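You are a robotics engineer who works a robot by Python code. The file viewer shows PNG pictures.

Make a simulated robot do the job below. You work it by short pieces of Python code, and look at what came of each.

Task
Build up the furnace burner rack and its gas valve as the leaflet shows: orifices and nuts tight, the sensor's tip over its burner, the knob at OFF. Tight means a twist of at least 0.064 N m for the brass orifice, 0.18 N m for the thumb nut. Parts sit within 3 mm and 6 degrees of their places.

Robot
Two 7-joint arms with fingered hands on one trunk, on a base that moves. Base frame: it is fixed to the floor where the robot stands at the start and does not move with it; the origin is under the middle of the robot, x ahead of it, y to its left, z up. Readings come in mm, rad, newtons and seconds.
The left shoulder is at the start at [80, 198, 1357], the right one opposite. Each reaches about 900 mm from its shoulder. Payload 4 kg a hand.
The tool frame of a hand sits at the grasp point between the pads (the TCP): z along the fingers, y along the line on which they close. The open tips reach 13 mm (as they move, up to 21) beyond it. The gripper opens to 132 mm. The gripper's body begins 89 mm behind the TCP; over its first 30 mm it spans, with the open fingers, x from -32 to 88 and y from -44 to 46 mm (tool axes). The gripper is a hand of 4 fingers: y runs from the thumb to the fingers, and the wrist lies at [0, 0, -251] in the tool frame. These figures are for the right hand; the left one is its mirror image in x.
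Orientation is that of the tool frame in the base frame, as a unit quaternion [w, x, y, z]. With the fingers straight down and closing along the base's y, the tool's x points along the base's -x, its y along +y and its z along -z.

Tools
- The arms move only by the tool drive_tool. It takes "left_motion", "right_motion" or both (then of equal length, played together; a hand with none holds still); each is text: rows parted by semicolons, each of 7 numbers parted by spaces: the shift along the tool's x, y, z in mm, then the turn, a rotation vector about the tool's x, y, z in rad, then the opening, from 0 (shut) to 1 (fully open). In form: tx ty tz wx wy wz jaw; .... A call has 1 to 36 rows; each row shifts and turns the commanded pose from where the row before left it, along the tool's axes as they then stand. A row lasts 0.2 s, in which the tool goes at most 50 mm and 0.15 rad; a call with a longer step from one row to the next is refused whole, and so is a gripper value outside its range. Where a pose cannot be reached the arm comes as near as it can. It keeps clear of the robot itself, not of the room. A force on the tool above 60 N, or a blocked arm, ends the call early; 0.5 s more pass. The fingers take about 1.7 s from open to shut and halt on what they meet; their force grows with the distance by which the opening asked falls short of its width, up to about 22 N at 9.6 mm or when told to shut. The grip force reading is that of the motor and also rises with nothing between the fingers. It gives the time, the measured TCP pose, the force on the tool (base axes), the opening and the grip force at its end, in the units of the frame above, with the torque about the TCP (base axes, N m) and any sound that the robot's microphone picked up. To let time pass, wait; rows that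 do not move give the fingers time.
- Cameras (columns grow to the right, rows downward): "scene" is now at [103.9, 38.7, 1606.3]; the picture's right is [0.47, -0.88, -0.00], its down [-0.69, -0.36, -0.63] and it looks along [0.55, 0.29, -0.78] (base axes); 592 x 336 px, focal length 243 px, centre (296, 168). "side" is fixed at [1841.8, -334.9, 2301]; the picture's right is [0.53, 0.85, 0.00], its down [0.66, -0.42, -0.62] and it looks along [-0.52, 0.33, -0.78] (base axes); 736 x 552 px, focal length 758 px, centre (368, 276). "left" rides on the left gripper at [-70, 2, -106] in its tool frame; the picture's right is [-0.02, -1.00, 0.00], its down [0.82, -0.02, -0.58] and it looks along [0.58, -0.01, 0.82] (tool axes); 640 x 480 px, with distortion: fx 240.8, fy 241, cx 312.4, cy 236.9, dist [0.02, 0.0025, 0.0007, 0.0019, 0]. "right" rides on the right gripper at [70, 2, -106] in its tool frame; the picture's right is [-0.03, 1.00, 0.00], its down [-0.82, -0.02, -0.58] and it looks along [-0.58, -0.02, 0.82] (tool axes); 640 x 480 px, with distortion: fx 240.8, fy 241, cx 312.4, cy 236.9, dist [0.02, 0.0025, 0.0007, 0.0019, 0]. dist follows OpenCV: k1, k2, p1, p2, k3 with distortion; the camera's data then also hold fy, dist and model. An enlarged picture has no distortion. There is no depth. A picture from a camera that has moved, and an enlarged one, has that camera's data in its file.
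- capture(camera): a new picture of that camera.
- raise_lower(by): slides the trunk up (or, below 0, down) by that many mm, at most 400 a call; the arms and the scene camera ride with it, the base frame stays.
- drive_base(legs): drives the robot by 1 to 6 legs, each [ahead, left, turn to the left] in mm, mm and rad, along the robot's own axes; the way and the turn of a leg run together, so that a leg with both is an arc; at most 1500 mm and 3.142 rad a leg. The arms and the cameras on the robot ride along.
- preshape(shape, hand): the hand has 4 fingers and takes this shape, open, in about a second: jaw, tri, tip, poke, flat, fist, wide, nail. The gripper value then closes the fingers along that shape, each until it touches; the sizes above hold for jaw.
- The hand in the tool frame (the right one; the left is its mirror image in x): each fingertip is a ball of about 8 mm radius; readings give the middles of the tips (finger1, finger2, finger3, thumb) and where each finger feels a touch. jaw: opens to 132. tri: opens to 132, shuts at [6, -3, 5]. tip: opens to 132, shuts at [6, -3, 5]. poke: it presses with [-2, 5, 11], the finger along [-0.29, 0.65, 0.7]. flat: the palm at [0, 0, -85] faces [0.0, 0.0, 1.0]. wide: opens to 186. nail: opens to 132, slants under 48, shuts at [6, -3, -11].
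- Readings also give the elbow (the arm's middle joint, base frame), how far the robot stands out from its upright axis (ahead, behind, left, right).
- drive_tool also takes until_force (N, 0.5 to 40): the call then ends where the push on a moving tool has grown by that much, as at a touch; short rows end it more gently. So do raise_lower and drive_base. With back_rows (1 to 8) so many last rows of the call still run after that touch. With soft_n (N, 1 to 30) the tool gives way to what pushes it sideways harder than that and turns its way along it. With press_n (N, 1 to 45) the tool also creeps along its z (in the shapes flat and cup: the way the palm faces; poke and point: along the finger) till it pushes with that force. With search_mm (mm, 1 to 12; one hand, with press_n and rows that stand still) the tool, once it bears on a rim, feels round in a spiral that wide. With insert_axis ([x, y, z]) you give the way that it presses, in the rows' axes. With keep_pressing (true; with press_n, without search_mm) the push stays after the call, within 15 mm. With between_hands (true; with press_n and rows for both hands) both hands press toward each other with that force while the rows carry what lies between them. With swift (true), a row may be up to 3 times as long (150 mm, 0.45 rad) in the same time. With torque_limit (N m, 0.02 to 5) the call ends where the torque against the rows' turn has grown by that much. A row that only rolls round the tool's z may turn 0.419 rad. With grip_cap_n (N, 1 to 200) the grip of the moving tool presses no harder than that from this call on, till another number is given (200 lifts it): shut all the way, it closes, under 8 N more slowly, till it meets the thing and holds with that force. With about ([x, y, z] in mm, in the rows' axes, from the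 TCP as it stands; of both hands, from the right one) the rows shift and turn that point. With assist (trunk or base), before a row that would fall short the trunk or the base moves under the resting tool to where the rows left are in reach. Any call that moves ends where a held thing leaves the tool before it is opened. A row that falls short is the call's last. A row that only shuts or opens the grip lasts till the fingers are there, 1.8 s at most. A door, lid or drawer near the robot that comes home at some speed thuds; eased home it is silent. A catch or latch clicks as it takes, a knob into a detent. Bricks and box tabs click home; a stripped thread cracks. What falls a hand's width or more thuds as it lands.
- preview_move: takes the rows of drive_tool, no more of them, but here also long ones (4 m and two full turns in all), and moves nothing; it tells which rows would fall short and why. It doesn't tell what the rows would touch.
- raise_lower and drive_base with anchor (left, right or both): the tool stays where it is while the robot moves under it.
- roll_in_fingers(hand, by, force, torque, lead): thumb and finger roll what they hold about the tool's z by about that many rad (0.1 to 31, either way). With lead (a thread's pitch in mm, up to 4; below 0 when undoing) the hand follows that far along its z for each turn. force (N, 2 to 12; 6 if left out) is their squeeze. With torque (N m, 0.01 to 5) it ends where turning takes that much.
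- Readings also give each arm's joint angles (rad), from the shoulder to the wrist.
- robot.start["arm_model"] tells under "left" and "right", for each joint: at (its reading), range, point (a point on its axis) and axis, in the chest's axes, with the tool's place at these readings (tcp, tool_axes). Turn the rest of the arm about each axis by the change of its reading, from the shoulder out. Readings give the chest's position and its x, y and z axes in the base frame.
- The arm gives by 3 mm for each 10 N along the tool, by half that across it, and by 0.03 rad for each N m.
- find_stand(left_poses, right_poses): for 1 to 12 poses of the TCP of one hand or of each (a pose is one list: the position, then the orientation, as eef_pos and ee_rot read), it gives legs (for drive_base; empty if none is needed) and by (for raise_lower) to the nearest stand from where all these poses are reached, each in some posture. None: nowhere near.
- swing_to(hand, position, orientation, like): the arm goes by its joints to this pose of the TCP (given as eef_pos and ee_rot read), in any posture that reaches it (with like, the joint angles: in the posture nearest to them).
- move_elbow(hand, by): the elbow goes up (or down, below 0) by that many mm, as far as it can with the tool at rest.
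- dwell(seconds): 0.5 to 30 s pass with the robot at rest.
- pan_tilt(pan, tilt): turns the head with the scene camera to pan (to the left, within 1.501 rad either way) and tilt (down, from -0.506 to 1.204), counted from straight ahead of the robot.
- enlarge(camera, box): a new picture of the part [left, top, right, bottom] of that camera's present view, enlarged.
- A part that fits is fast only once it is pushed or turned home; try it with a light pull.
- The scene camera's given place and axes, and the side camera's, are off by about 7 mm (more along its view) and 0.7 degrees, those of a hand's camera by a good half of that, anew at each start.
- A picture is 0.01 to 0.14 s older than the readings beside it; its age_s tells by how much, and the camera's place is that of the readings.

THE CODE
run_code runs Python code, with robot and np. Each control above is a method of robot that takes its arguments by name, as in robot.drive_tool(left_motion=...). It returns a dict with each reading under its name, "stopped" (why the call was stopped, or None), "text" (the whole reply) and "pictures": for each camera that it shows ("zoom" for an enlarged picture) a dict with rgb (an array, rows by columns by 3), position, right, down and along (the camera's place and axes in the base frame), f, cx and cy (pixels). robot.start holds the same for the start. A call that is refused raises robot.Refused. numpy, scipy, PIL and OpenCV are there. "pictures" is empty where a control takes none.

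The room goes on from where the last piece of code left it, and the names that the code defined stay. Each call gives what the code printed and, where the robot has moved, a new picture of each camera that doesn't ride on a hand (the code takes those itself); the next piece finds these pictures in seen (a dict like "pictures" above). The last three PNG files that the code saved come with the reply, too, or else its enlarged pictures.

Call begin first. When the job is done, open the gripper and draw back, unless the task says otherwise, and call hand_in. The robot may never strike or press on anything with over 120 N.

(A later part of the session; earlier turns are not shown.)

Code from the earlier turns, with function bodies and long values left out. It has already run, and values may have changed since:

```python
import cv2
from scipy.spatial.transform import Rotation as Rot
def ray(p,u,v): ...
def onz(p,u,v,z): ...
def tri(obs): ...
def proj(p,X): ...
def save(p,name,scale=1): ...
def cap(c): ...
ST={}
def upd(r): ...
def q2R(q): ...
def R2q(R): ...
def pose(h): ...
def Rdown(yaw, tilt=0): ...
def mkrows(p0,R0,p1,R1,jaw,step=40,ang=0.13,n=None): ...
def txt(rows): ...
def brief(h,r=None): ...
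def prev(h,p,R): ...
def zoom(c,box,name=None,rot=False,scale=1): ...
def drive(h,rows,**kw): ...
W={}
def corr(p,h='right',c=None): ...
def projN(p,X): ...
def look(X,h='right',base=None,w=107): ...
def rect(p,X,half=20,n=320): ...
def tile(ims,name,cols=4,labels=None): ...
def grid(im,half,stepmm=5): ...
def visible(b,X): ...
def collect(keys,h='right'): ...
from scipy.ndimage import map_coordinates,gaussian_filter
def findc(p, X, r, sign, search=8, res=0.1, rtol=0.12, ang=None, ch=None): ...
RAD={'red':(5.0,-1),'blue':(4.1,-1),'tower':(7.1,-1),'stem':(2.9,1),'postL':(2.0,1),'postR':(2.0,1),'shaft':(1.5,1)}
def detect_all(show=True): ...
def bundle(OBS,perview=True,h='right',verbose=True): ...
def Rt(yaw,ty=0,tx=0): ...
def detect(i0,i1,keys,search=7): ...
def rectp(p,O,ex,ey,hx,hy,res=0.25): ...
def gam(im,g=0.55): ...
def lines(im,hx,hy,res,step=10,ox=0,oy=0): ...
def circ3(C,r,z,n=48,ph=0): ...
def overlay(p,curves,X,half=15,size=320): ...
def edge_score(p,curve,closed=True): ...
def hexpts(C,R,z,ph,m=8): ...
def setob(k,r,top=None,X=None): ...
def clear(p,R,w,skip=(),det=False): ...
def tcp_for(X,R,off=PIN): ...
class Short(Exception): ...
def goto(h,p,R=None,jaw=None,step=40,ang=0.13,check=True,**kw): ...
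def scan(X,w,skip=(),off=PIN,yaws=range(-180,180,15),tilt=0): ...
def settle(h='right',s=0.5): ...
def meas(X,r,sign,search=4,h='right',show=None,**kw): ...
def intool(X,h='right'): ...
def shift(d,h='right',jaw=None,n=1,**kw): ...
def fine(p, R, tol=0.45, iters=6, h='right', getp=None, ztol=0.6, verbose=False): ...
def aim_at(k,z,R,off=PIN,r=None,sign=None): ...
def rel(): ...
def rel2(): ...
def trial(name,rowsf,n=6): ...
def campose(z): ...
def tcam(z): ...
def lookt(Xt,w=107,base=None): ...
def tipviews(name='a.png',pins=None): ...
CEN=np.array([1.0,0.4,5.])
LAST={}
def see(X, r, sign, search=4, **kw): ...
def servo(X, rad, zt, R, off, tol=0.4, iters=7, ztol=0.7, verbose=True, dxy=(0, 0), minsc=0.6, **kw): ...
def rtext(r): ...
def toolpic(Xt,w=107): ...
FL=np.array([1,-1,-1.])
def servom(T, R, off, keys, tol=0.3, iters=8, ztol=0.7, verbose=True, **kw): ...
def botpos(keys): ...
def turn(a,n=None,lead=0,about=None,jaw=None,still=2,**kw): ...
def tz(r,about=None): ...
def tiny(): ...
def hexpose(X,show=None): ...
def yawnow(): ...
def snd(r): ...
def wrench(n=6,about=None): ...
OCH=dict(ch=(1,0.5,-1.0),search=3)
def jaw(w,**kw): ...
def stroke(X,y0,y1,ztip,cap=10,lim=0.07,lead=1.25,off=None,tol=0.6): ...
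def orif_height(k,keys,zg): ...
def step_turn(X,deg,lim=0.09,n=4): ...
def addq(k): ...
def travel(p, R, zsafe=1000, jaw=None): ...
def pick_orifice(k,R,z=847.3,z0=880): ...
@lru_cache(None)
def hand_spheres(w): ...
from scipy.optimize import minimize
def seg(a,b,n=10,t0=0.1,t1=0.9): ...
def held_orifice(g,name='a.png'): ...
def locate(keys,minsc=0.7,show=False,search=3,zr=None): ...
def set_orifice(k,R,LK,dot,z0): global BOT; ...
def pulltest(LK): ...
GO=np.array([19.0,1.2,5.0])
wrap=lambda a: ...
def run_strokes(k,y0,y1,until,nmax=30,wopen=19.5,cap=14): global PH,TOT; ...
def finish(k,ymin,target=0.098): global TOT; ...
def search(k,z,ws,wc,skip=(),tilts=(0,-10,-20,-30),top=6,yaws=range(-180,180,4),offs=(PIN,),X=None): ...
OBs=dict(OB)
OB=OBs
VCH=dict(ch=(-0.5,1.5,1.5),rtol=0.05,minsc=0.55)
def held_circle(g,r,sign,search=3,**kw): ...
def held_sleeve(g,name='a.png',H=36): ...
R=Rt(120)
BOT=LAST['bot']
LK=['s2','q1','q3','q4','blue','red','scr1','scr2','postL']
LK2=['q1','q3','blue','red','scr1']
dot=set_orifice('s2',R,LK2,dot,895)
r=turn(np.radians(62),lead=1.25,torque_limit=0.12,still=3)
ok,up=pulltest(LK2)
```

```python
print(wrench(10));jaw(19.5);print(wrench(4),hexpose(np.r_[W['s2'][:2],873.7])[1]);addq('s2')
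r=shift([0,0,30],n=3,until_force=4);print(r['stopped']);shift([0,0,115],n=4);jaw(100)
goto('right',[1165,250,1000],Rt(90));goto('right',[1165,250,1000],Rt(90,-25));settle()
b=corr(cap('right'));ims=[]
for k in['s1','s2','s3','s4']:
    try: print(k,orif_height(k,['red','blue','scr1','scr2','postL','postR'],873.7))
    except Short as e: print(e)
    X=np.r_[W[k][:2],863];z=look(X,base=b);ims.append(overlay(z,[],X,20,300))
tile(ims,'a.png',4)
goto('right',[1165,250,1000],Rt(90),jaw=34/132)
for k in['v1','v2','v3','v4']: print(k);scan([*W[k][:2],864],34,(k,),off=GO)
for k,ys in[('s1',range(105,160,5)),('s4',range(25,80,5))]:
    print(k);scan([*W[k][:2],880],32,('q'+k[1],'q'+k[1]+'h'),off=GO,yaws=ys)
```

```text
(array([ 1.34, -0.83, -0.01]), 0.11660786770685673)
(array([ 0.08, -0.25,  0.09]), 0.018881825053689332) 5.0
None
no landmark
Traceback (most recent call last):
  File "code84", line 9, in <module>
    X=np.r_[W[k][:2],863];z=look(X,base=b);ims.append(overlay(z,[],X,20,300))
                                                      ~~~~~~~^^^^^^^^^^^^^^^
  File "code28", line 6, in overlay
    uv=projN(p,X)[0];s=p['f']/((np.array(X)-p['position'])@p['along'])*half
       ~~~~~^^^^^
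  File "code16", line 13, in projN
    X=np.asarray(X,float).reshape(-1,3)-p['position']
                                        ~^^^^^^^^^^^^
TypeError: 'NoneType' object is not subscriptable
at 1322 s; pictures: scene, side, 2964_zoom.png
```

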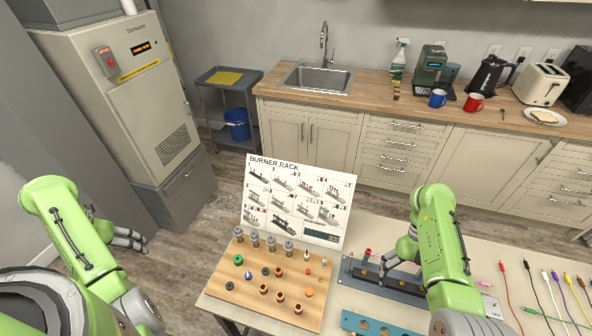

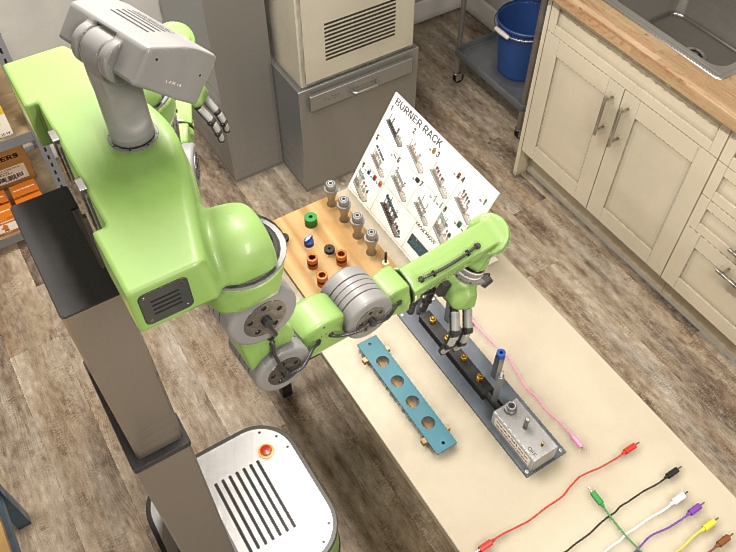

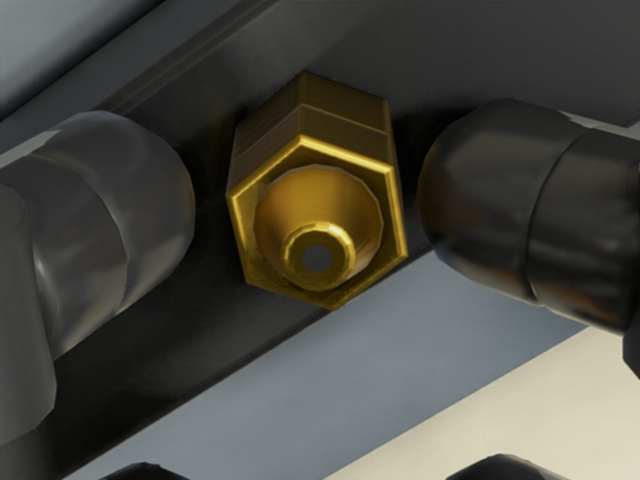

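```python
goto('right',[1165,300,1010],Rt(90));goto('right',[1165,385,1005],Rt(90,-20));settle()
b=corr(cap('right'));ims=[]
for k in['s1','s2','s3','s4']:
    try: print(k,orif_height(k,['red','blue','scr1','scr2','tower'],873.7))
    except Short as e: print(e)
    X=np.r_[W[k][:2],863];z=look(X,base=b);ims.append(overlay(z,[],X,20,300))
tile(ims,'a.png',4)
goto('right',[1165,280,1005],Rt(90),jaw=34/132)
for k in['v1','v2','v3','v4']: print(k);scan([*W[k][:2],864],34,(k,),off=GO)
for k,ys in[('s1',range(105,160,5)),('s4',range(25,80,5))]:
    print(k);scan([*W[k][:2],880],32,('q'+k[1],'q'+k[1]+'h'),off=GO,yaws=ys)
```

```text
s1 (array([1075.2 ,  321.7 ,  873.74]), (['red', 'blue', 'scr1', 'scr2', 'tower'], 0.044))
s2 (array([1135.26,  321.7 ,  873.62]), (['red', 'blue', 'scr1', 'scr2', 'tower'], 0.044))
s3 (array([1195.33,  321.71,  873.61]), (['red', 'blue', 'scr1', 'scr2', 'tower'], 0.044))
s4 (array([1255.42,  321.71,  873.49]), (['red', 'blue', 'scr1', 'scr2', 'tower'], 0.045))
v1
  t0 x19 -180:6 -165:-0 -150:-7 -135:-5 -120:4 -105:5 -90:7 -75:1 -60:3 -45:5 -30:5 -15:10 0:7 15:4 30:7 45:15 60:9 75:4 90:3 105:3 120:-6 135:-8 150:-1 165:7
v2
  t0 x19 -180:9 -165:0 -150:-3 -135:2 -120:6 -105:4 -90:3 -75:3 -60:-6 -45:-8 -30:-1 -15:7 0:10 15:-0 30:-7 45:-5 60:4 75:7 90:7 105:1 120:-4 135:-1 150:6 165:16
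v3
  t0 x19 -180:16 -165:7 -150:2 -135:1 -120:7 -105:7 -90:5 -75:0 -60:-4 -45:-1 -30:6 -15:15 0:9 15:0 30:-3 45:2 60:12 75:10 90:12 105:18 120:26 135:19 150:15 165:14
v4
  t0 x19 -180:11 -165:5 -150:-1 -135:3 -120:14 -105:10 -90:8 -75:8 -60:3 -45:-3 -30:2 -15:5 0:6 15:-0 30:1 45:5 60:5 75:7 90:7 105:1 120:3 135:12 150:9 165:9
s1
  t0 x19 105:-1 110:4 115:8 120:12 125:12 130:10 135:9 140:8 145:7 150:4 155:0
s4
  t0 x19 25:1 30:4 35:6 40:7 45:8 50:10 55:12 60:12 65:8 70:4 75:0
at 1326 s; pictures: scene, side, a.png
```

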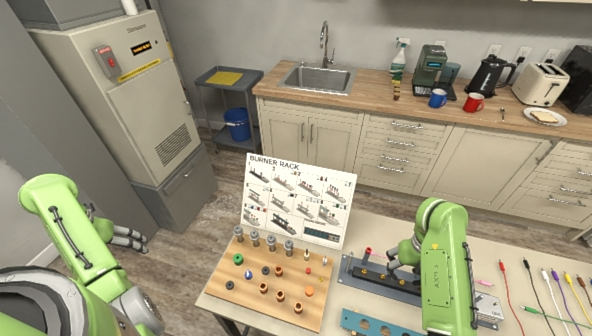

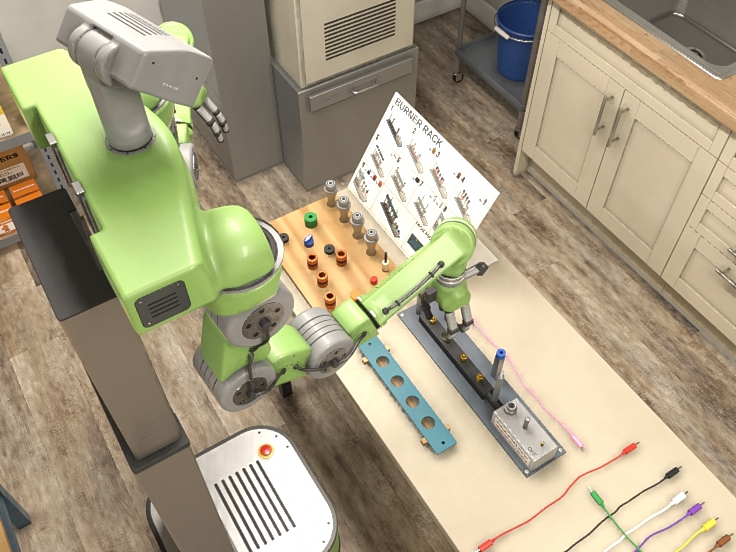

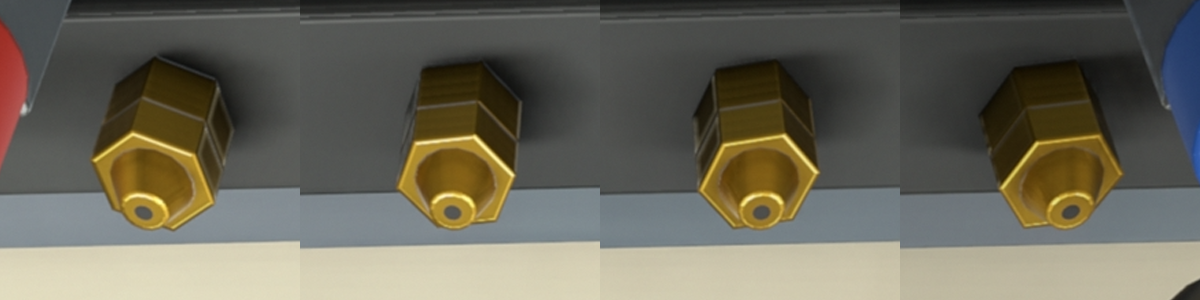

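```python
def pick(k,R,off,zt,wopen,cap,kw={},zclear=14,lift=100,hover=None,tol=0.45):
    X=W[k];skw={a:b for a,b in kw.items() if a!='minsc'}
    print('clear',clear(tcp_for([*X[:2],zt],R,off),R,wopen,(k,k+'t',k+'s',k+'b'),True))
    zh=max(925,X[2]+35) if hover is None else hover
    travel(tcp_for([*X[:2],zh],R,off),R,max(1000,zh+5),jaw=wopen/132);settle()
    servo(X,RAD[k],zh,R,off,tol=1.2,ztol=2,verbose=False,**kw)
    z1=X[2]+zclear
    r=shift([0,0,z1-zh],n=int(np.ceil((zh-z1)/10)),until_force=3)
    if r['stopped']: raise Short(r['stopped'])
    servo(X,RAD[k],z1,R,off,tol=0.7,verbose=False,**kw)
    r=shift([0,0,zt-z1],n=int(np.ceil((z1-zt)/5)),until_force=2.5)
    if r['stopped']: raise Short(r['stopped'])
    e=servo(X,RAD[k],zt,R,off,tol=tol,**kw)
    if np.hypot(*e[:2])>1.0: raise Short('not centred')
    jaw(0,grip_cap_n=cap);r=settle()
    C,p,R0,sc=see(X,*RAD[k],**skw);g=R0.T@(C-p);print('gripped',g,'sc %.2f'%sc,r.get('right_touch'),r['right_mean force'],r['right_grip_width'])
    if lift:
        r=shift([0,0,20],n=4,until_force=8);print('lift',r['stopped'],settle()['right_mean force'])
        if r['stopped']: raise Short(r['stopped'])
        shift([0,0,lift],n=int(np.ceil(lift/25)))
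        for kk in(k,k+'t',k+'s',k+'b'):OB.pop(kk,None)
    return g
def fit_axis(q,c,rings,H,lim=(4,4),pen=0.02):
    # c: top centre in the flipped tool frame; rings: (radius, depth, (a0,a1), weight); returns the offset of the axis at depth H
    def curves(x):
        Rr=Rot.from_rotvec([x[1]/H,-x[0]/H,0]).as_matrix();out=[]
        for r,d,(a0,a1),w in rings:
            a=np.radians(np.linspace(a0,a1,30));out.append(np.stack([r*np.cos(a),r*np.sin(a),np.full(30,-d)],1)@Rr.T+c)
        return out
    f=lambda x:sum(edge_score(q,cv)*rg[3] for cv,rg in zip(curves(x),rings))-pen*(x[0]**2+x[1]**2)
    b=max((f((a,b)),a,b) for a in np.arange(-lim[0],lim[0]+.01,0.2) for b in np.arange(-lim[1],lim[1]+.01,0.4))
    b=max((f((a,b2)),a,b2) for a in b[1]+np.arange(-.3,.31,0.06) for b2 in b[2]+np.arange(-.5,.51,0.1))
    return np.array(b[1:]),curves(b[1:])
def overlay2(p,curves,X,half=15,size=320):
    uv=projN(p,X)[0];s=p['f']/((np.array(X)-p['position'])@p['along'])*half
    k=size/(2*s);M=np.array([[k,0,size/2-k*uv[0]],[0,k,size/2-k*uv[1]]])
    im=gam(cv2.warpAffine(p['rgb'],M,(size,size),flags=cv2.INTER_CUBIC),0.75)
    for c in curves:
        for u in projN(p,c)@M[:,:2].T+M[:,2]: cv2.circle(im,(int(u[0]*16),int(u[1]*16)),12,(255,0,255),-1,cv2.LINE_AA,4)
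    return im
def held_sleeve(g,name='a.png'):
    C,rr,sc=held_circle(g,8.8,-1,search=4,ch=VCH['ch'],rtol=0.05);q=toolpic(C+[0,0,15],130);c=C*FL
    d,cv=fit_axis(q,c,[(13.3,36,(-55,55),1),(13.4,23,(-50,50),1),(13.4,13,(-45,45),0.5)],36)
    bot=(c+[d[0],d[1],-36])*FL;LAST['bot']=bot
    tile([overlay2(q,cv+[circ3(c,13.3,c[2])],c-[0,0,15],24,480)],name,1)
    print('sleeve top',C,'bot',bot,'r %.2f sc %.2f'%(rr,sc));return C
R=Rt(120)
g=pick('v3',R,GO,864,35,10,VCH)
g=held_sleeve(g)
```

```text
clear (25.57966964906654, 'ocap')
  servo 1 err [-0.1   0.08 -0.23] tilt [-0.04 -0.02  0.25] C [894.27 152.6  871.93] sc 0.74
gripped [19.08  0.69 -2.79] sc 0.76 None [-0.28, 0.12, -0.09] 16.5
lift None [0.09, 0.07, -0.37]
sleeve top [17.96 -0.32 -2.79] bot [19.22  0.08 33.21] r 8.35 sc 0.43
at 1339 s; pictures: scene, side, a.png
```

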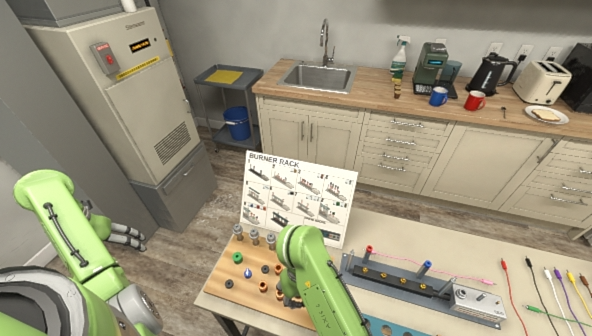

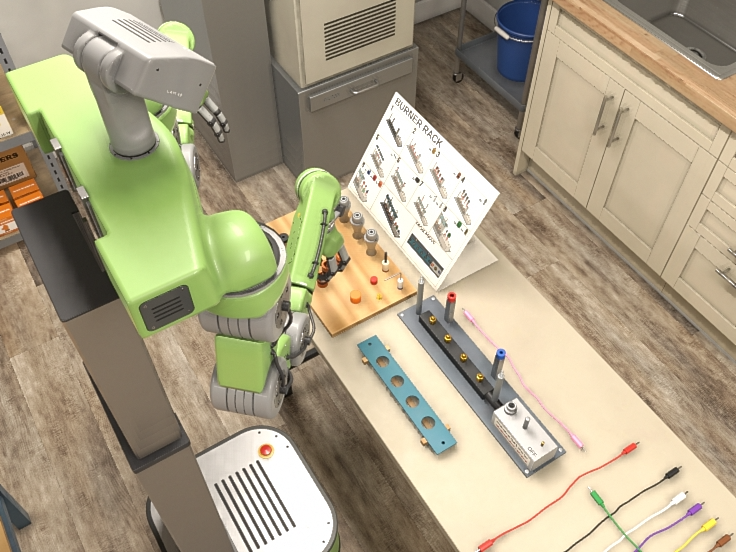

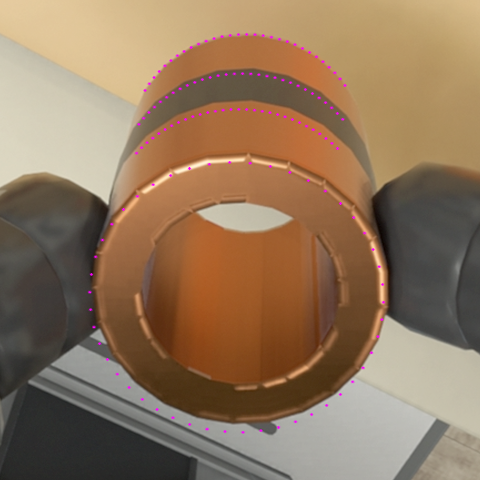

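```python
def gradmaps(p,s):
    key='_gm%g'%s
    if key not in p:
        gg=gaussian_filter(np.sqrt(p['rgb'].astype(np.float32))*16,(s,s,0));p[key]=np.gradient(gg,axis=(0,1))
    return p[key]
def dir_score(p,curve,s):
    gy,gx=gradmaps(p,s);q=projN(p,curve);t=np.gradient(q,axis=0);t/=np.linalg.norm(t,axis=1)[:,None]+1e-9
    co=[q[:,1],q[:,0]];v=np.stack([-t[:,1]*map_coordinates(gx[...,c],co,order=1)+t[:,0]*map_coordinates(gy[...,c],co,order=1) for c in range(3)],1)
    return np.sqrt(np.linalg.norm(v,axis=1)*s).mean()
def fit_body(q,c,rings,H,span=1.5,pen=0.003,d0=(0,0),tilt=True):
    def curves(x):
        Rr=Rot.from_rotvec([x[3]/H,-x[2]/H,0]).as_matrix();out=[];cc=c+[x[0],x[1],0]
        for r,d,(a0,a1),w in rings:
            a=np.radians(np.linspace(a0,a1,40));out.append(np.stack([r*np.cos(a),r*np.sin(a),np.full(40,-d)],1)@Rr.T+cc)
        return out
    def f(x,s):
        x=np.r_[x,0,0][:4]
        return -sum(dir_score(q,cv,s)*rg[3] for cv,rg in zip(curves(x),rings))+pen*(x[2]**2+x[3]**2)
    n=4 if tilt else 2;best=None
    for st in [(0,0,*d0),(span,0,*d0),(-span,0,*d0),(0,span,*d0),(0,-span,*d0),(0,0,d0[0]+span,d0[1]),(0,0,d0[0]-span,d0[1])][:7 if tilt else 5]:
        x=np.array(st[:n],float)
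        for s,h in((3,0.6),(1.2,0.2)):
            o=minimize(f,x,args=(s,),method='Nelder-Mead',options=dict(initial_simplex=np.vstack([x,x+h*np.eye(n)]),xatol=0.02,fatol=0.002,maxfev=150));x=o.x
        if best is None or o.fun<best[0]:best=(o.fun,x)
    x=np.r_[best[1],0,0][:4];return c+[x[0],x[1],0],c+[x[0]+x[2],x[1]+x[3],-H],curves(x),-best[0]/sum(r[3] for r in rings)
SLV=[(13.3,0.3,(110,250),1),(13.2,0.2,(-70,70),0.5),(8.85,0.2,(0,360),1),(13.3,36,(-55,55),1),(13.4,23,(-50,50),1),(13.4,13,(-45,45),0.7)]
def held(g,rings,H,name='a.png',half=24,w=130,**kw):
    g=np.array(g,float);q=toolpic(g+[0,0,H*0.4],w)
    t,b,cv,sc=fit_body(q,g*FL,rings,H,**kw);LAST['bot']=b*FL;LAST['q']=q
    tile([overlay2(q,cv,t-[0,0,H*0.4],half,480)],name,1);print('held top',t*FL,'bot',b*FL,'sc %.2f'%sc);return t*FL
R=Rt(122);g=np.array([19,0.7,-2.8])
travel(tcp_for([*W['s1'][:2],975],R,g+[0,0,36]),R,1010);settle();print(ST['right_joint angles'])
g=held(g,SLV,36);BOT=LAST['bot']
LK=['q1','q2','q3','blue','red','scr1','scr2','postL']
servom([*W['s1'][:2],970],R,BOT,LK,tol=1,ztol=2)
r=shift([0,0,-80],n=8,until_force=3);print(r['stopped'])
servom([*W['s1'][:2],890],R,BOT,LK,tol=0.6,show=True)
g=held(g,SLV,36)
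```

```text
[-0.243, -0.066, 1.161, 0.792, 2.238, 2.4, -2.8]
held top [18.76 -0.02 -2.8 ] bot [19.5   0.24 33.2 ] sc 4.38
  servom 1 err [-0.08  0.56 -0.12] tilt [-0.23  0.09  0.29] (['q1', 'q2', 'blue', 'red', 'scr2', 'postL'], 0.027, array([ 0.18,  0.42, -0.46, -0.18,  0.66, -0.54]))
None
  servom 0 err [-0.3   0.39 -0.19] tilt [-0.25  0.15  0.31] (['blue', 'red', 'postL'], 0.018, array([-0.2 , -0.86, -0.41, -1.12,  1.51, -0.12]))
held top [18.75 -0.01 -2.8 ] bot [19.53  0.16 33.2 ] sc 4.21
at 1348 s; pictures: scene, side, loc.png, a.png
```

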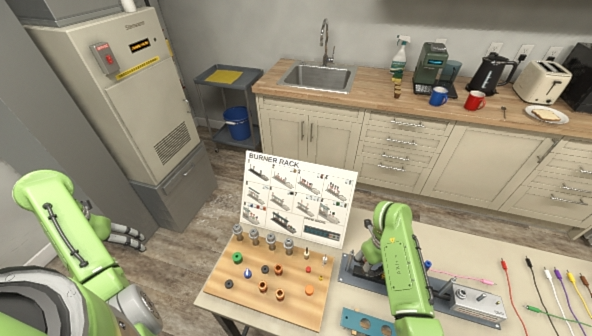

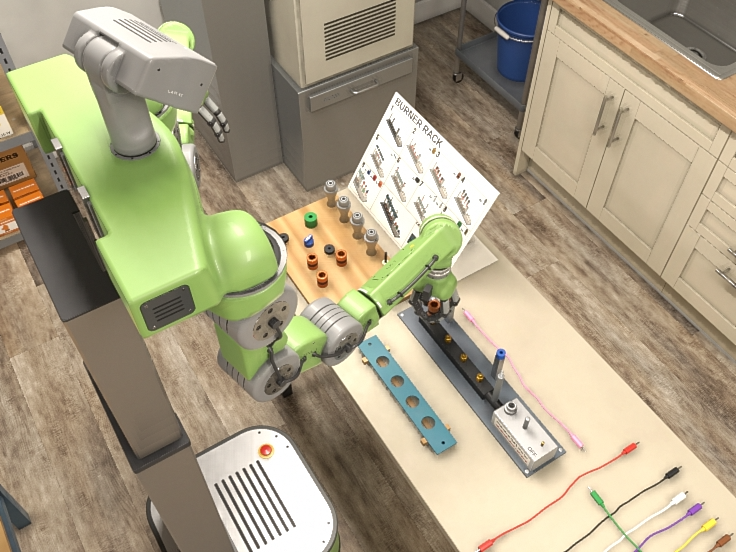

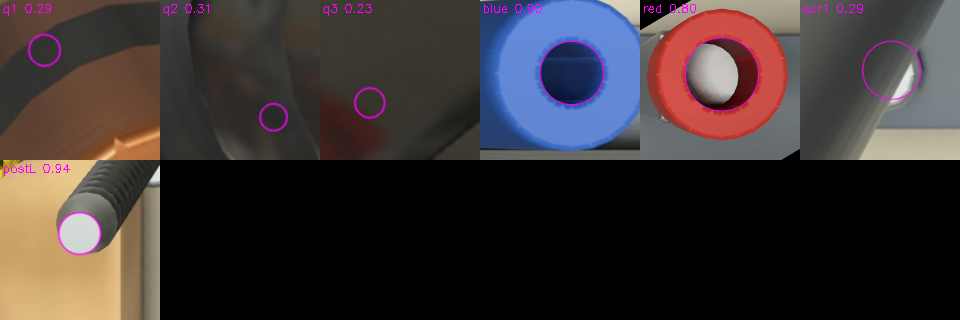

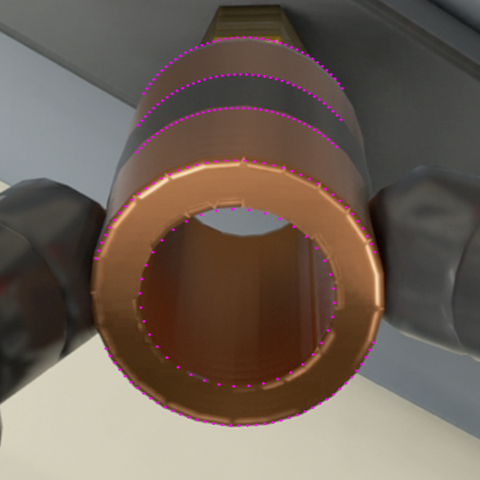

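```python
def descend(LK,zend,step=2,fmax=3,nmax=14,verbose=True):
    out=[]
    for i in range(nmax):
        r=shift([0,0,-step],n=max(1,int(step)),until_force=fmax);F=settle()['right_mean force']
        p,R=pose('right');z=(p+R@BOT)[2];out.append('%.1f %s%s'%(z,np.round(F,1).tolist(),' STOP' if r['stopped'] else ''))
        if snd(r):out.append(str(snd(r)))
        if r['stopped'] or F[2]>fmax*0.7 or z<zend:break
    if verbose:print(' | '.join(out))
    return z,F
BOT=LAST['bot']
r=shift([0,0,-19.5],n=4,until_force=3);print(r['stopped'])
servom([*W['s1'][:2],870.5],R,BOT,['blue','red','postL','q2'],tol=0.3)
descend(LK,850,step=3)
print(botpos(['blue','red','postL','q2']));g=held(g,SLV,36)
```

```text
None
  servom 3 err [-0.01 -0.15  0.32] tilt [-0.19  0.04  0.3 ] (['red', 'postL'], 0.016, array([-1.16,  1.44, -0.37, -1.04,  0.  ,  1.02]))
867.2 [-0.0, 0.2, -0.2] | 863.4 [0.2, -0.1, -0.2] | 861.3 [-0.2, 0.2, -0.3] | 859.4 [0.2, -0.0, -0.4] | 855.8 [-0.1, -0.2, -0.1] | 852.5 [0.3, 0.0, -0.5] | 852.2 [-0.0, 0.3, 1.0] STOP
[1075.24  321.83  852.03]
held top [18.86  0.63 -2.8 ] bot [19.07  0.69 33.2 ] sc 4.05
at 1361 s; pictures: scene, side, a.png
```

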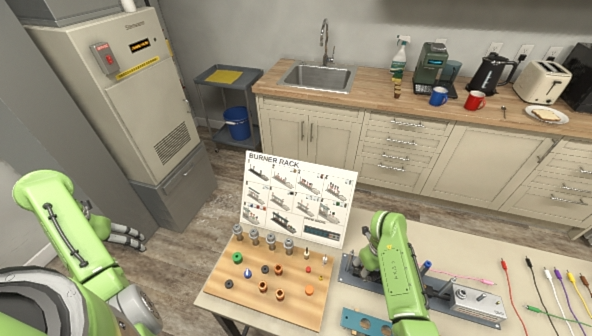

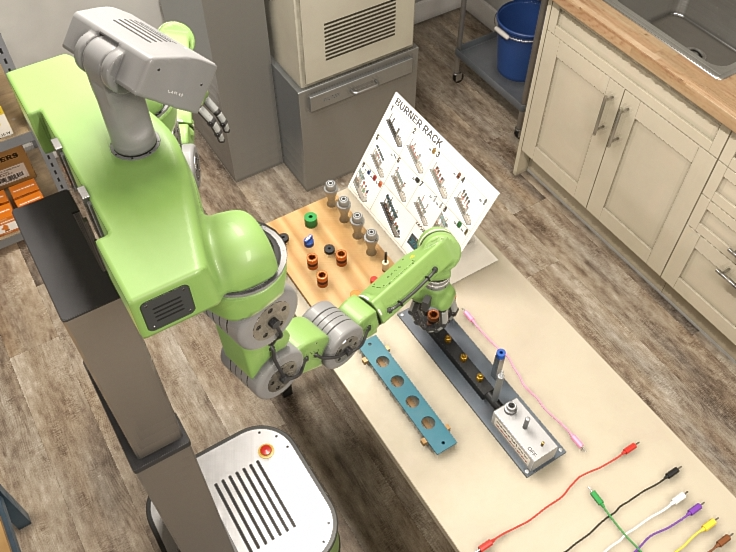

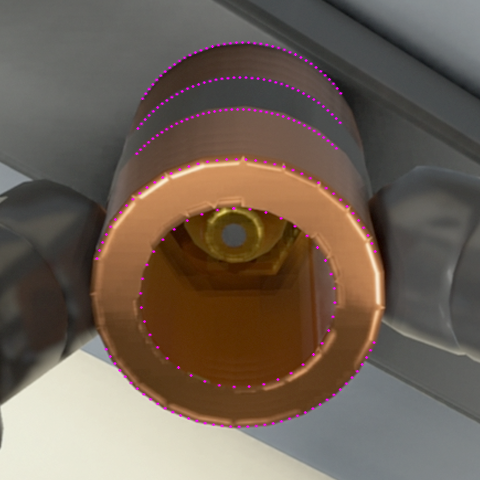

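```python
def press(N,maxd=6,LK=None):
    d=0
    while d<maxd:
        r=shift([0,0,-0.8],n=1);d+=0.8;F=settle()['right_mean force']
        if snd(r):print(snd(r))
        if F[2]>N:break
    print('press',d,F,botpos(LK) if LK else None);return d
def release(w,X,rad,kw={},up=(22,90)):
    jaw(w);r=settle();skw={a:b for a,b in kw.items() if a!='minsc'}
    r2=shift([0,0,up[0]],n=4,until_force=3)
    C,p,R0,sc=see(X,*rad,**skw);print('released',r.get('right_touch'),r2['stopped'],C,'r %.2f sc %.2f'%(LAST['rr'],sc))
    if r2['stopped']:raise Short(r2['stopped'])
    if up[1]:shift([0,0,up[1]],n=int(np.ceil(up[1]/25)))
    return C
LKs=['blue','red','postL','q2']
d=press(4,LK=LKs);shift([0,0,d*0.7])
release(33,np.r_[W['s1'][:2],888],RAD['v1'],VCH)
OB['sl1']=(*W['s1'][:2],13.3,888)
def do_sleeve(k,s,ypick,yplace,LKhi,LKlo):
    global BOT,g
    g=pick(k,Rt(ypick),GO,864,35,10,VCH);R=Rt(yplace)
    print('place clear',clear(tcp_for([*W[s][:2],880],R,GO),R,32,('q'+s[1],'q'+s[1]+'h'),True))
    travel(tcp_for([*W[s][:2],975],R,g+[0,0,36]),R,1010);settle()
    g=held(g,SLV,36);BOT=LAST['bot']
    servom([*W[s][:2],970],R,BOT,LKhi,tol=1,ztol=2)
    r=shift([0,0,-80],n=8,until_force=3)
    if r['stopped']:raise Short(r['stopped'])
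    servom([*W[s][:2],890],R,BOT,LKhi,tol=0.6)
    g=held(g,SLV,36);BOT=LAST['bot']
    r=shift([0,0,-19.5],n=4,until_force=3)
    if r['stopped']:raise Short(r['stopped'])
    servom([*W[s][:2],870.5],R,BOT,LKlo,tol=0.35)
    z,F=descend(LKlo,850,step=3);B=botpos(LKlo);print(B)
    if B[2]>853.2:raise Short('not down')
    d=press(3,LK=LKlo);shift([0,0,d*0.7]);g=held(g,SLV,36)
    release(32,np.r_[W[s][:2],888],RAD['v1'],VCH);OB['sl'+s[1]]=(*W[s][:2],13.3,888)
for k in['v1','v2','v4']: print(k);scan([*W[k][:2],864],35,(k,),off=GO)
```

```text
press 2.4000000000000004 [0.5, 0.62, 4.5] [1075.15  321.93  851.38]
released None None [1075.85  320.96  888.  ] r 9.08 sc 0.83
v1
  t0 x19 -180:6 -165:-1 -150:-7 -135:-6 -120:4 -105:5 -90:6 -75:1 -60:3 -45:5 -30:5 -15:9 0:7 15:3 30:6 45:15 60:9 75:3 90:3 105:3 120:-6 135:-9 150:-1 165:7
v2
  t0 x19 -180:24 -165:19 -150:18 -135:14 -120:6 -105:3 -90:3 -75:3 -60:-6 -45:-9 -30:-1 -15:7 0:10 15:-0 30:-7 45:-6 60:4 75:6 90:6 105:11 120:18 135:27 150:28 165:27
v4
  t0 x19 -180:11 -165:5 -150:-2 -135:3 -120:14 -105:10 -90:8 -75:8 -60:3 -45:-3 -30:2 -15:5 0:6 15:-1 30:1 45:5 60:5 75:6 90:7 105:1 120:3 135:11 150:9 165:8
at 1369 s; pictures: scene, side, 3138_zoom.png, 3139_zoom.png, 3145_zoom.png
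```

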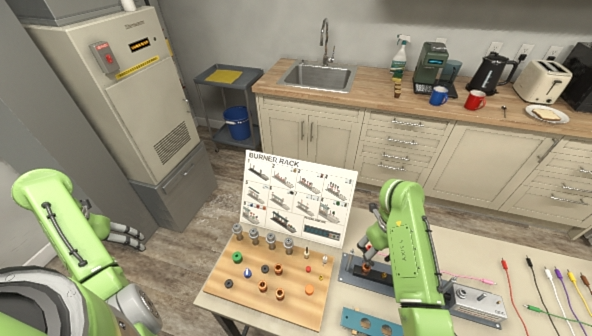

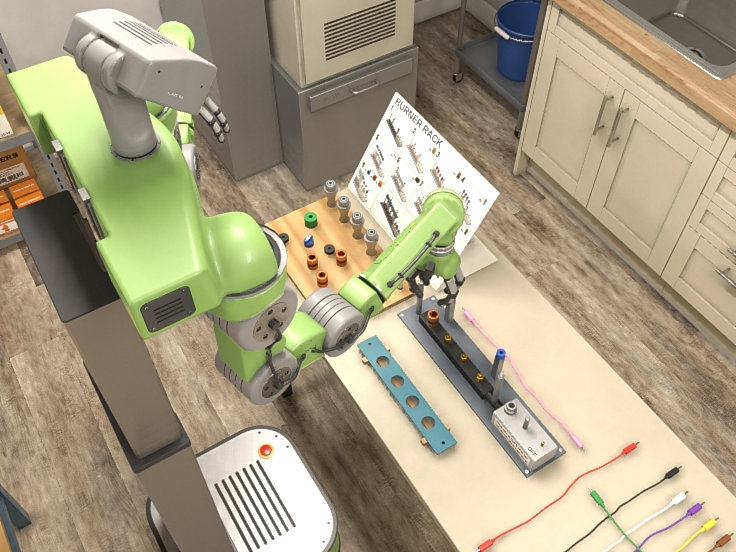

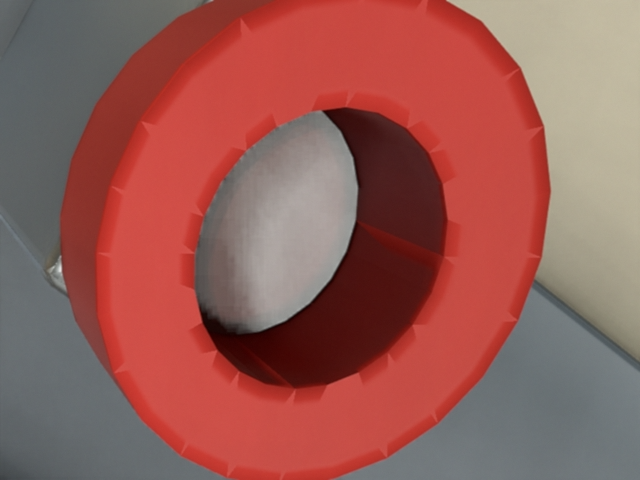

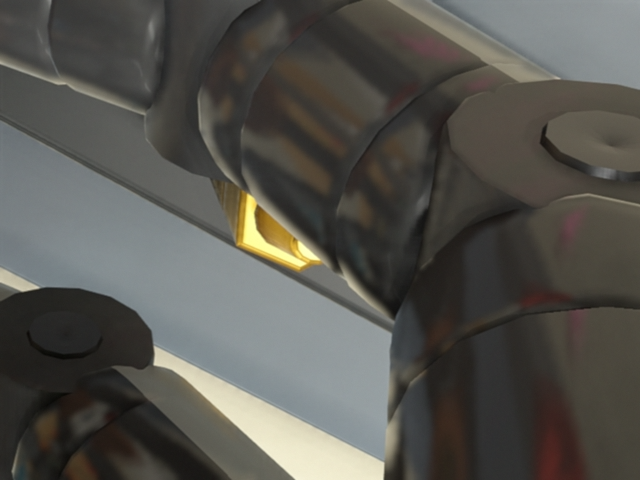

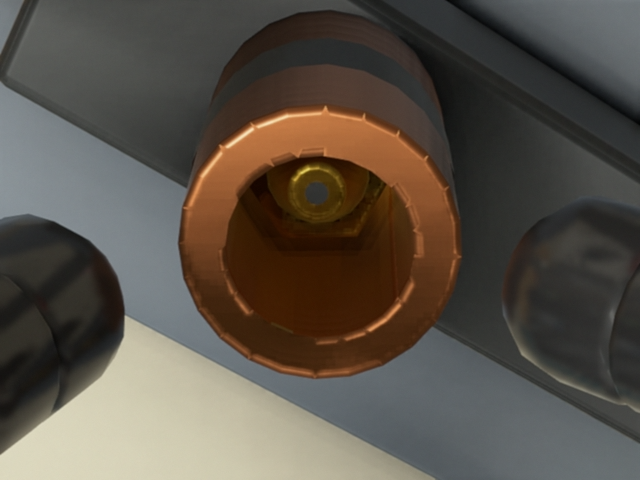

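```python
do_sleeve('v2','s4',130,58,['q2','q3','q4','blue','red','tower','stem','postR'],['q3','q2','blue','tower','postR'])
```

```text
clear (23.992364914390443, 'v1')
  servo 0 err [ 0.12 -0.   -0.18] tilt [-0.21  0.14  0.09] C [831.57 167.98 872.05] sc 0.77
gripped [18.73 -0.07 -2.54] sc 0.86 None [-0.2, 0.18, -0.07] 16.9
lift None [0.04, 0.21, -0.55]
place clear (13.81600609521052, 'postRb')
held top [18.57 -0.18 -2.54] bot [19.62  0.09 33.46] sc 4.39
  servom 1 err [ 0.05  0.06 -0.1 ] tilt [-0.12 -0.26  0.14] (['q3', 'q4', 'blue', 'red', 'tower', 'postR'], 0.073, array([ 1.35,  0.07, -0.27, -0.09,  0.42,  0.16]))
  servom 1 err [-0.4   0.25  0.05] tilt [-0.15 -0.23  0.09] (['blue', 'red', 'tower', 'postR'], 0.032, array([ 0.03,  0.62, -0.21,  1.05,  0.48,  0.05]))
held top [18.55 -0.17 -2.54] bot [19.77  0.03 33.46] sc 4.16
  servom 0 err [-0.17 -0.23  0.14] tilt [-0.12 -0.16  0.11] (['blue', 'tower'], 0.005, array([-0.64, -0.46, -0.66,  0.14,  1.66,  0.05]))
867.0 [-0.0, -0.0, -0.4] | 863.5 [0.1, 0.2, -0.2] | 861.3 [0.1, -0.0, -0.2] | 857.6 [0.1, -0.0, -0.5] | 855.3 [0.2, 0.2, -0.5] | 852.2 [-0.2, -0.0, -0.5] | 851.6 [0.1, -0.2, 1.8] STOP
[1255.44  322.23  851.23]
press 1.6 [0.19, -0.48, 3.02] [1255.28  322.3   850.95]
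held top [18.64  0.11 -2.54] bot [18.78  0.08 33.46] sc 3.55
released None None [1255.25  320.88  888.  ] r 8.93 sc 0.83
at 1410 s; pictures: scene, side, a.png
```

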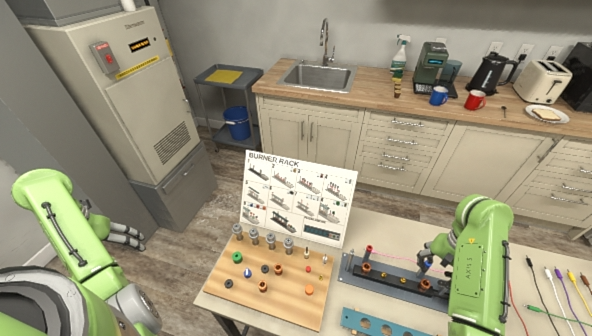

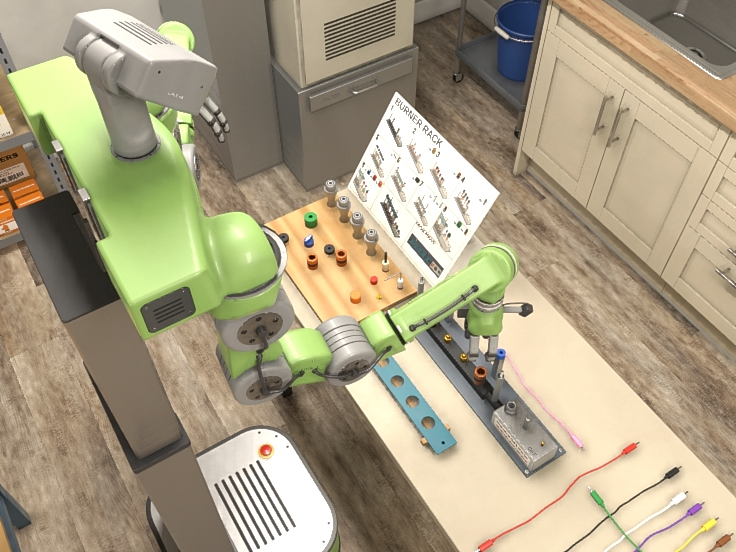

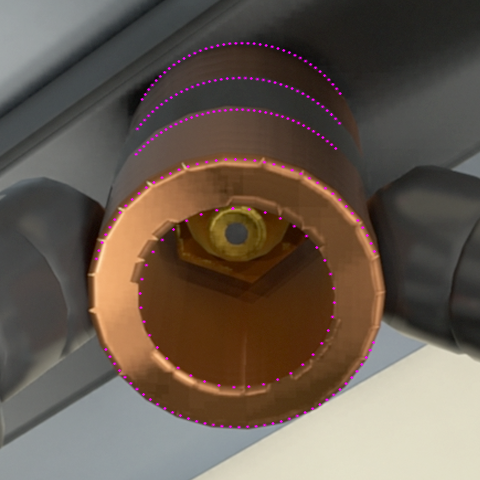

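```python
def best_yaw(X,ws,skip,off=GO,yaws=range(-60,131,5)):
    res=sorted([(round(min(clear(tcp_for(X,Rt(y),off),Rt(y),w,skip) for w in ws),1),y) for y in yaws],reverse=True);print(res[:5]);return res[0][1]
y1=best_yaw([*W['v1'][:2],864],(35,10),('v1',));y2=best_yaw([*W['s2'][:2],880],(32,0),('q2','q2h'),yaws=range(-60,121,5))
do_sleeve('v1','s2',y1,y2,['q2','q3','blue','red','scr1','postL','postR'],['q3','blue','red','scr1','scr2','postL'])
y1=best_yaw([*W['v4'][:2],864],(35,10),('v4',));y2=best_yaw([*W['s3'][:2],880],(31,0),('q3','q3h'),yaws=range(-60,111,5))
```

```text
[(31.0, 110), (28.6, 105), (27.7, 115), (26.3, 100), (24.4, 120)]
[(14.5, 120), (12.2, 115), (10.1, 110), (8.3, 105), (8.1, 75)]
clear (31.032907116977775, 'knob')
  servo 6 err [-0.59  0.75  1.38] tilt [-0.12 -0.07  0.15] C [768.59 175.15 872.1 ] sc 0.71
gripped [19.83  0.95 -4.38] sc 0.69 None [0.03, 0.37, -0.02] 16.0
lift None [-0.21, -0.33, -0.25]
place clear (14.542436033443876, 'sl1')
held top [19.59  1.26 -4.38] bot [19.67  1.3  31.62] sc 4.26
  servom 1 err [ 0.1  -0.84 -0.14] tilt [ 0.1  -0.27  0.38] (['q2', 'q3', 'blue', 'red', 'scr1', 'postL', 'postR'], 0.112, array([-0.29,  0.1 ,  0.06, -0.07,  1.97,  1.77]))
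  servom 1 err [ 0.07 -0.07 -0.29] tilt [-0.   -0.32  0.33] (['blue', 'scr1'], 0.01, array([-0.89, -1.26,  1.25, -0.93,  0.62,  0.81]))
held top [19.57  1.26 -4.38] bot [19.77  1.37 31.62] sc 4.17
  servom 4 err [-0.19 -0.09 -0.48] tilt [ 0.06 -0.25  0.34] (['blue', 'scr1'], 0.004, array([-0.07, -0.57, -0.41, -1.15,  0.87, -0.76]))
866.8 [0.1, 0.0, -0.5] | 864.5 [-0.2, 0.1, -0.3] | 861.2 [-0.0, 0.2, -0.2] | 859.8 [0.0, -0.1, -0.3] | 856.7 [-0.0, -0.2, 0.1] | 852.5 [-0.4, 0.0, -0.0] | 852.0 [-0.4, -0.5, 0.2] STOP
[1135.74  322.27  852.09]
press 2.4000000000000004 [0.06, 0.68, 4.36] [1135.14  322.45  851.11]
held top [19.34  0.94 -4.38] bot [19.36  1.01 31.62] sc 3.89
released None None [1135.4   321.22  888.  ] r 8.94 sc 0.88
[(11.3, 130), (9.9, 125), (8.7, 120), (8.5, 75), (7.8, 80)]
[(7.5, 70), (5.7, 75), (5.4, 105), (4.6, 110), (4.2, 80)]
at 1460 s; pictures: scene, side, a.png
```

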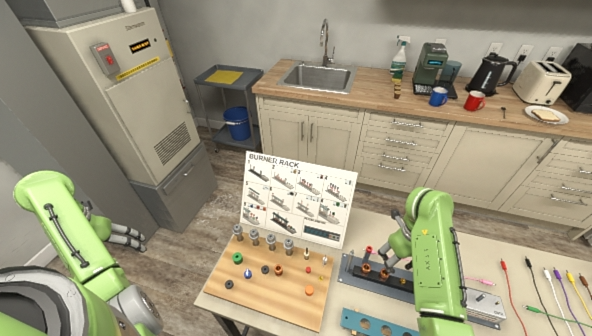

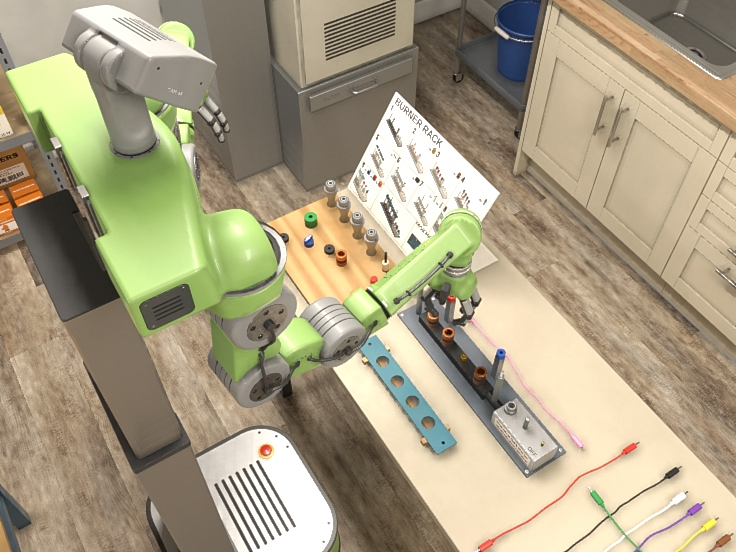

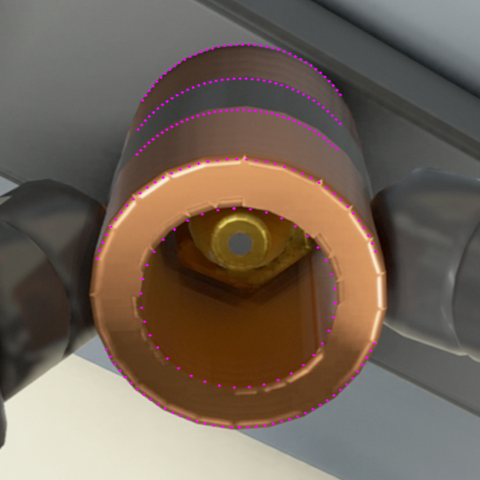

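```python
do_sleeve('v4','s3',128,70,['q3','blue','red','tower','stem','postR','postL','scr2','scr4'],['blue','red','tower','stem','postR','postL','scr2','scr4'])
print('burner picks')
for k in['b4','b1']:
    sk=(k,k+'t',k+'s');scan([*W[k][:2],903],38,sk,off=GO);scan([*W[k][:2],903],18,sk,off=CEN)
OBs=dict(OB)
for i in '1234':OB['bt'+i]=(*W['s'+i][:2],14,964);OB['bs'+i]=(*W['s'+i][:2],18,948)
for k in['s1','s2','s3','s4']:
    print(k);sk=('bt'+k[1],'bs'+k[1]);scan([*W[k][:2],957],34,sk,off=GO);scan([*W[k][:2],957],18,sk,off=CEN)
OB=OBs
```

```text
clear (10.735939259672424, 'n2')
  servo 6 err [ 0.06 -0.03 -0.36] tilt [ 0.03 -0.12 -0.03] C [797.34 241.57 872.05] sc 0.64
gripped [18.81  0.   -2.7 ] sc 0.66 [[17.8, 12.8, 4.6], None, None, None] [-0.28, -0.13, 0.08] 17.0
lift None [-0.16, -0.05, -0.07]
place clear (7.173896701940741, 'sl2')
held top [19.49 -0.01 -2.7 ] bot [19.64  0.08 33.3 ] sc 4.89
  servom 1 err [-0.69 -0.27 -0.1 ] tilt [ 0.19 -0.07 -0.01] (['q3', 'blue', 'red', 'tower', 'postR', 'postL'], 0.046, array([-0.24, -1.01,  0.75, -1.5 ,  1.95,  1.18]))
  servom 0 err [ 0.16  0.12 -0.4 ] tilt [ 0.19 -0.04  0.01] (['red'], 0.006, array([ 0.51, -1.19, -0.6 , -0.25,  0.34,  1.75]))
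held top [19.48 -0.02 -2.7 ] bot [19.8   0.15 33.3 ] sc 4.48
Traceback (most recent call last):
  File "code92", line 2, in <module>
    do_sleeve('v4','s3',128,70,['q3','blue','red','tower','stem','postR','postL','scr2','scr4'],['blue','red','tower','stem','postR','postL','scr2','scr4'])
    ~~~~~~~~~^^^^^^^^^^^^^^^^^^^^^^^^^^^^^^^^^^^^^^^^^^^^^^^^^^^^^^^^^^^^^^^^^^^^^^^^^^^^^^^^^^^^^^^^^^^^^^^^^^^^^^^^^^^^^^^^^^^^^^^^^^^^^^^^^^^^^^^^^^^^^^^
  File "code89", line 33, in do_sleeve
    servom([*W[s][:2],870.5],R,BOT,LKlo,tol=0.35)
    ~~~~~~^^^^^^^^^^^^^^^^^^^^^^^^^^^^^^^^^^^^^^^
  File "code42", line 25, in servom
    p0,R0=locate(keys,**kw)
          ~~~~~~^^^^^^^^^^^
  File "code59", line 41, in locate
    if not obs: raise Short('no landmark')
                ^^^^^^^^^^^^^^^^^^^^^^^^^^
Short: no landmark
at 1490 s; pictures: scene, side, a.png
```

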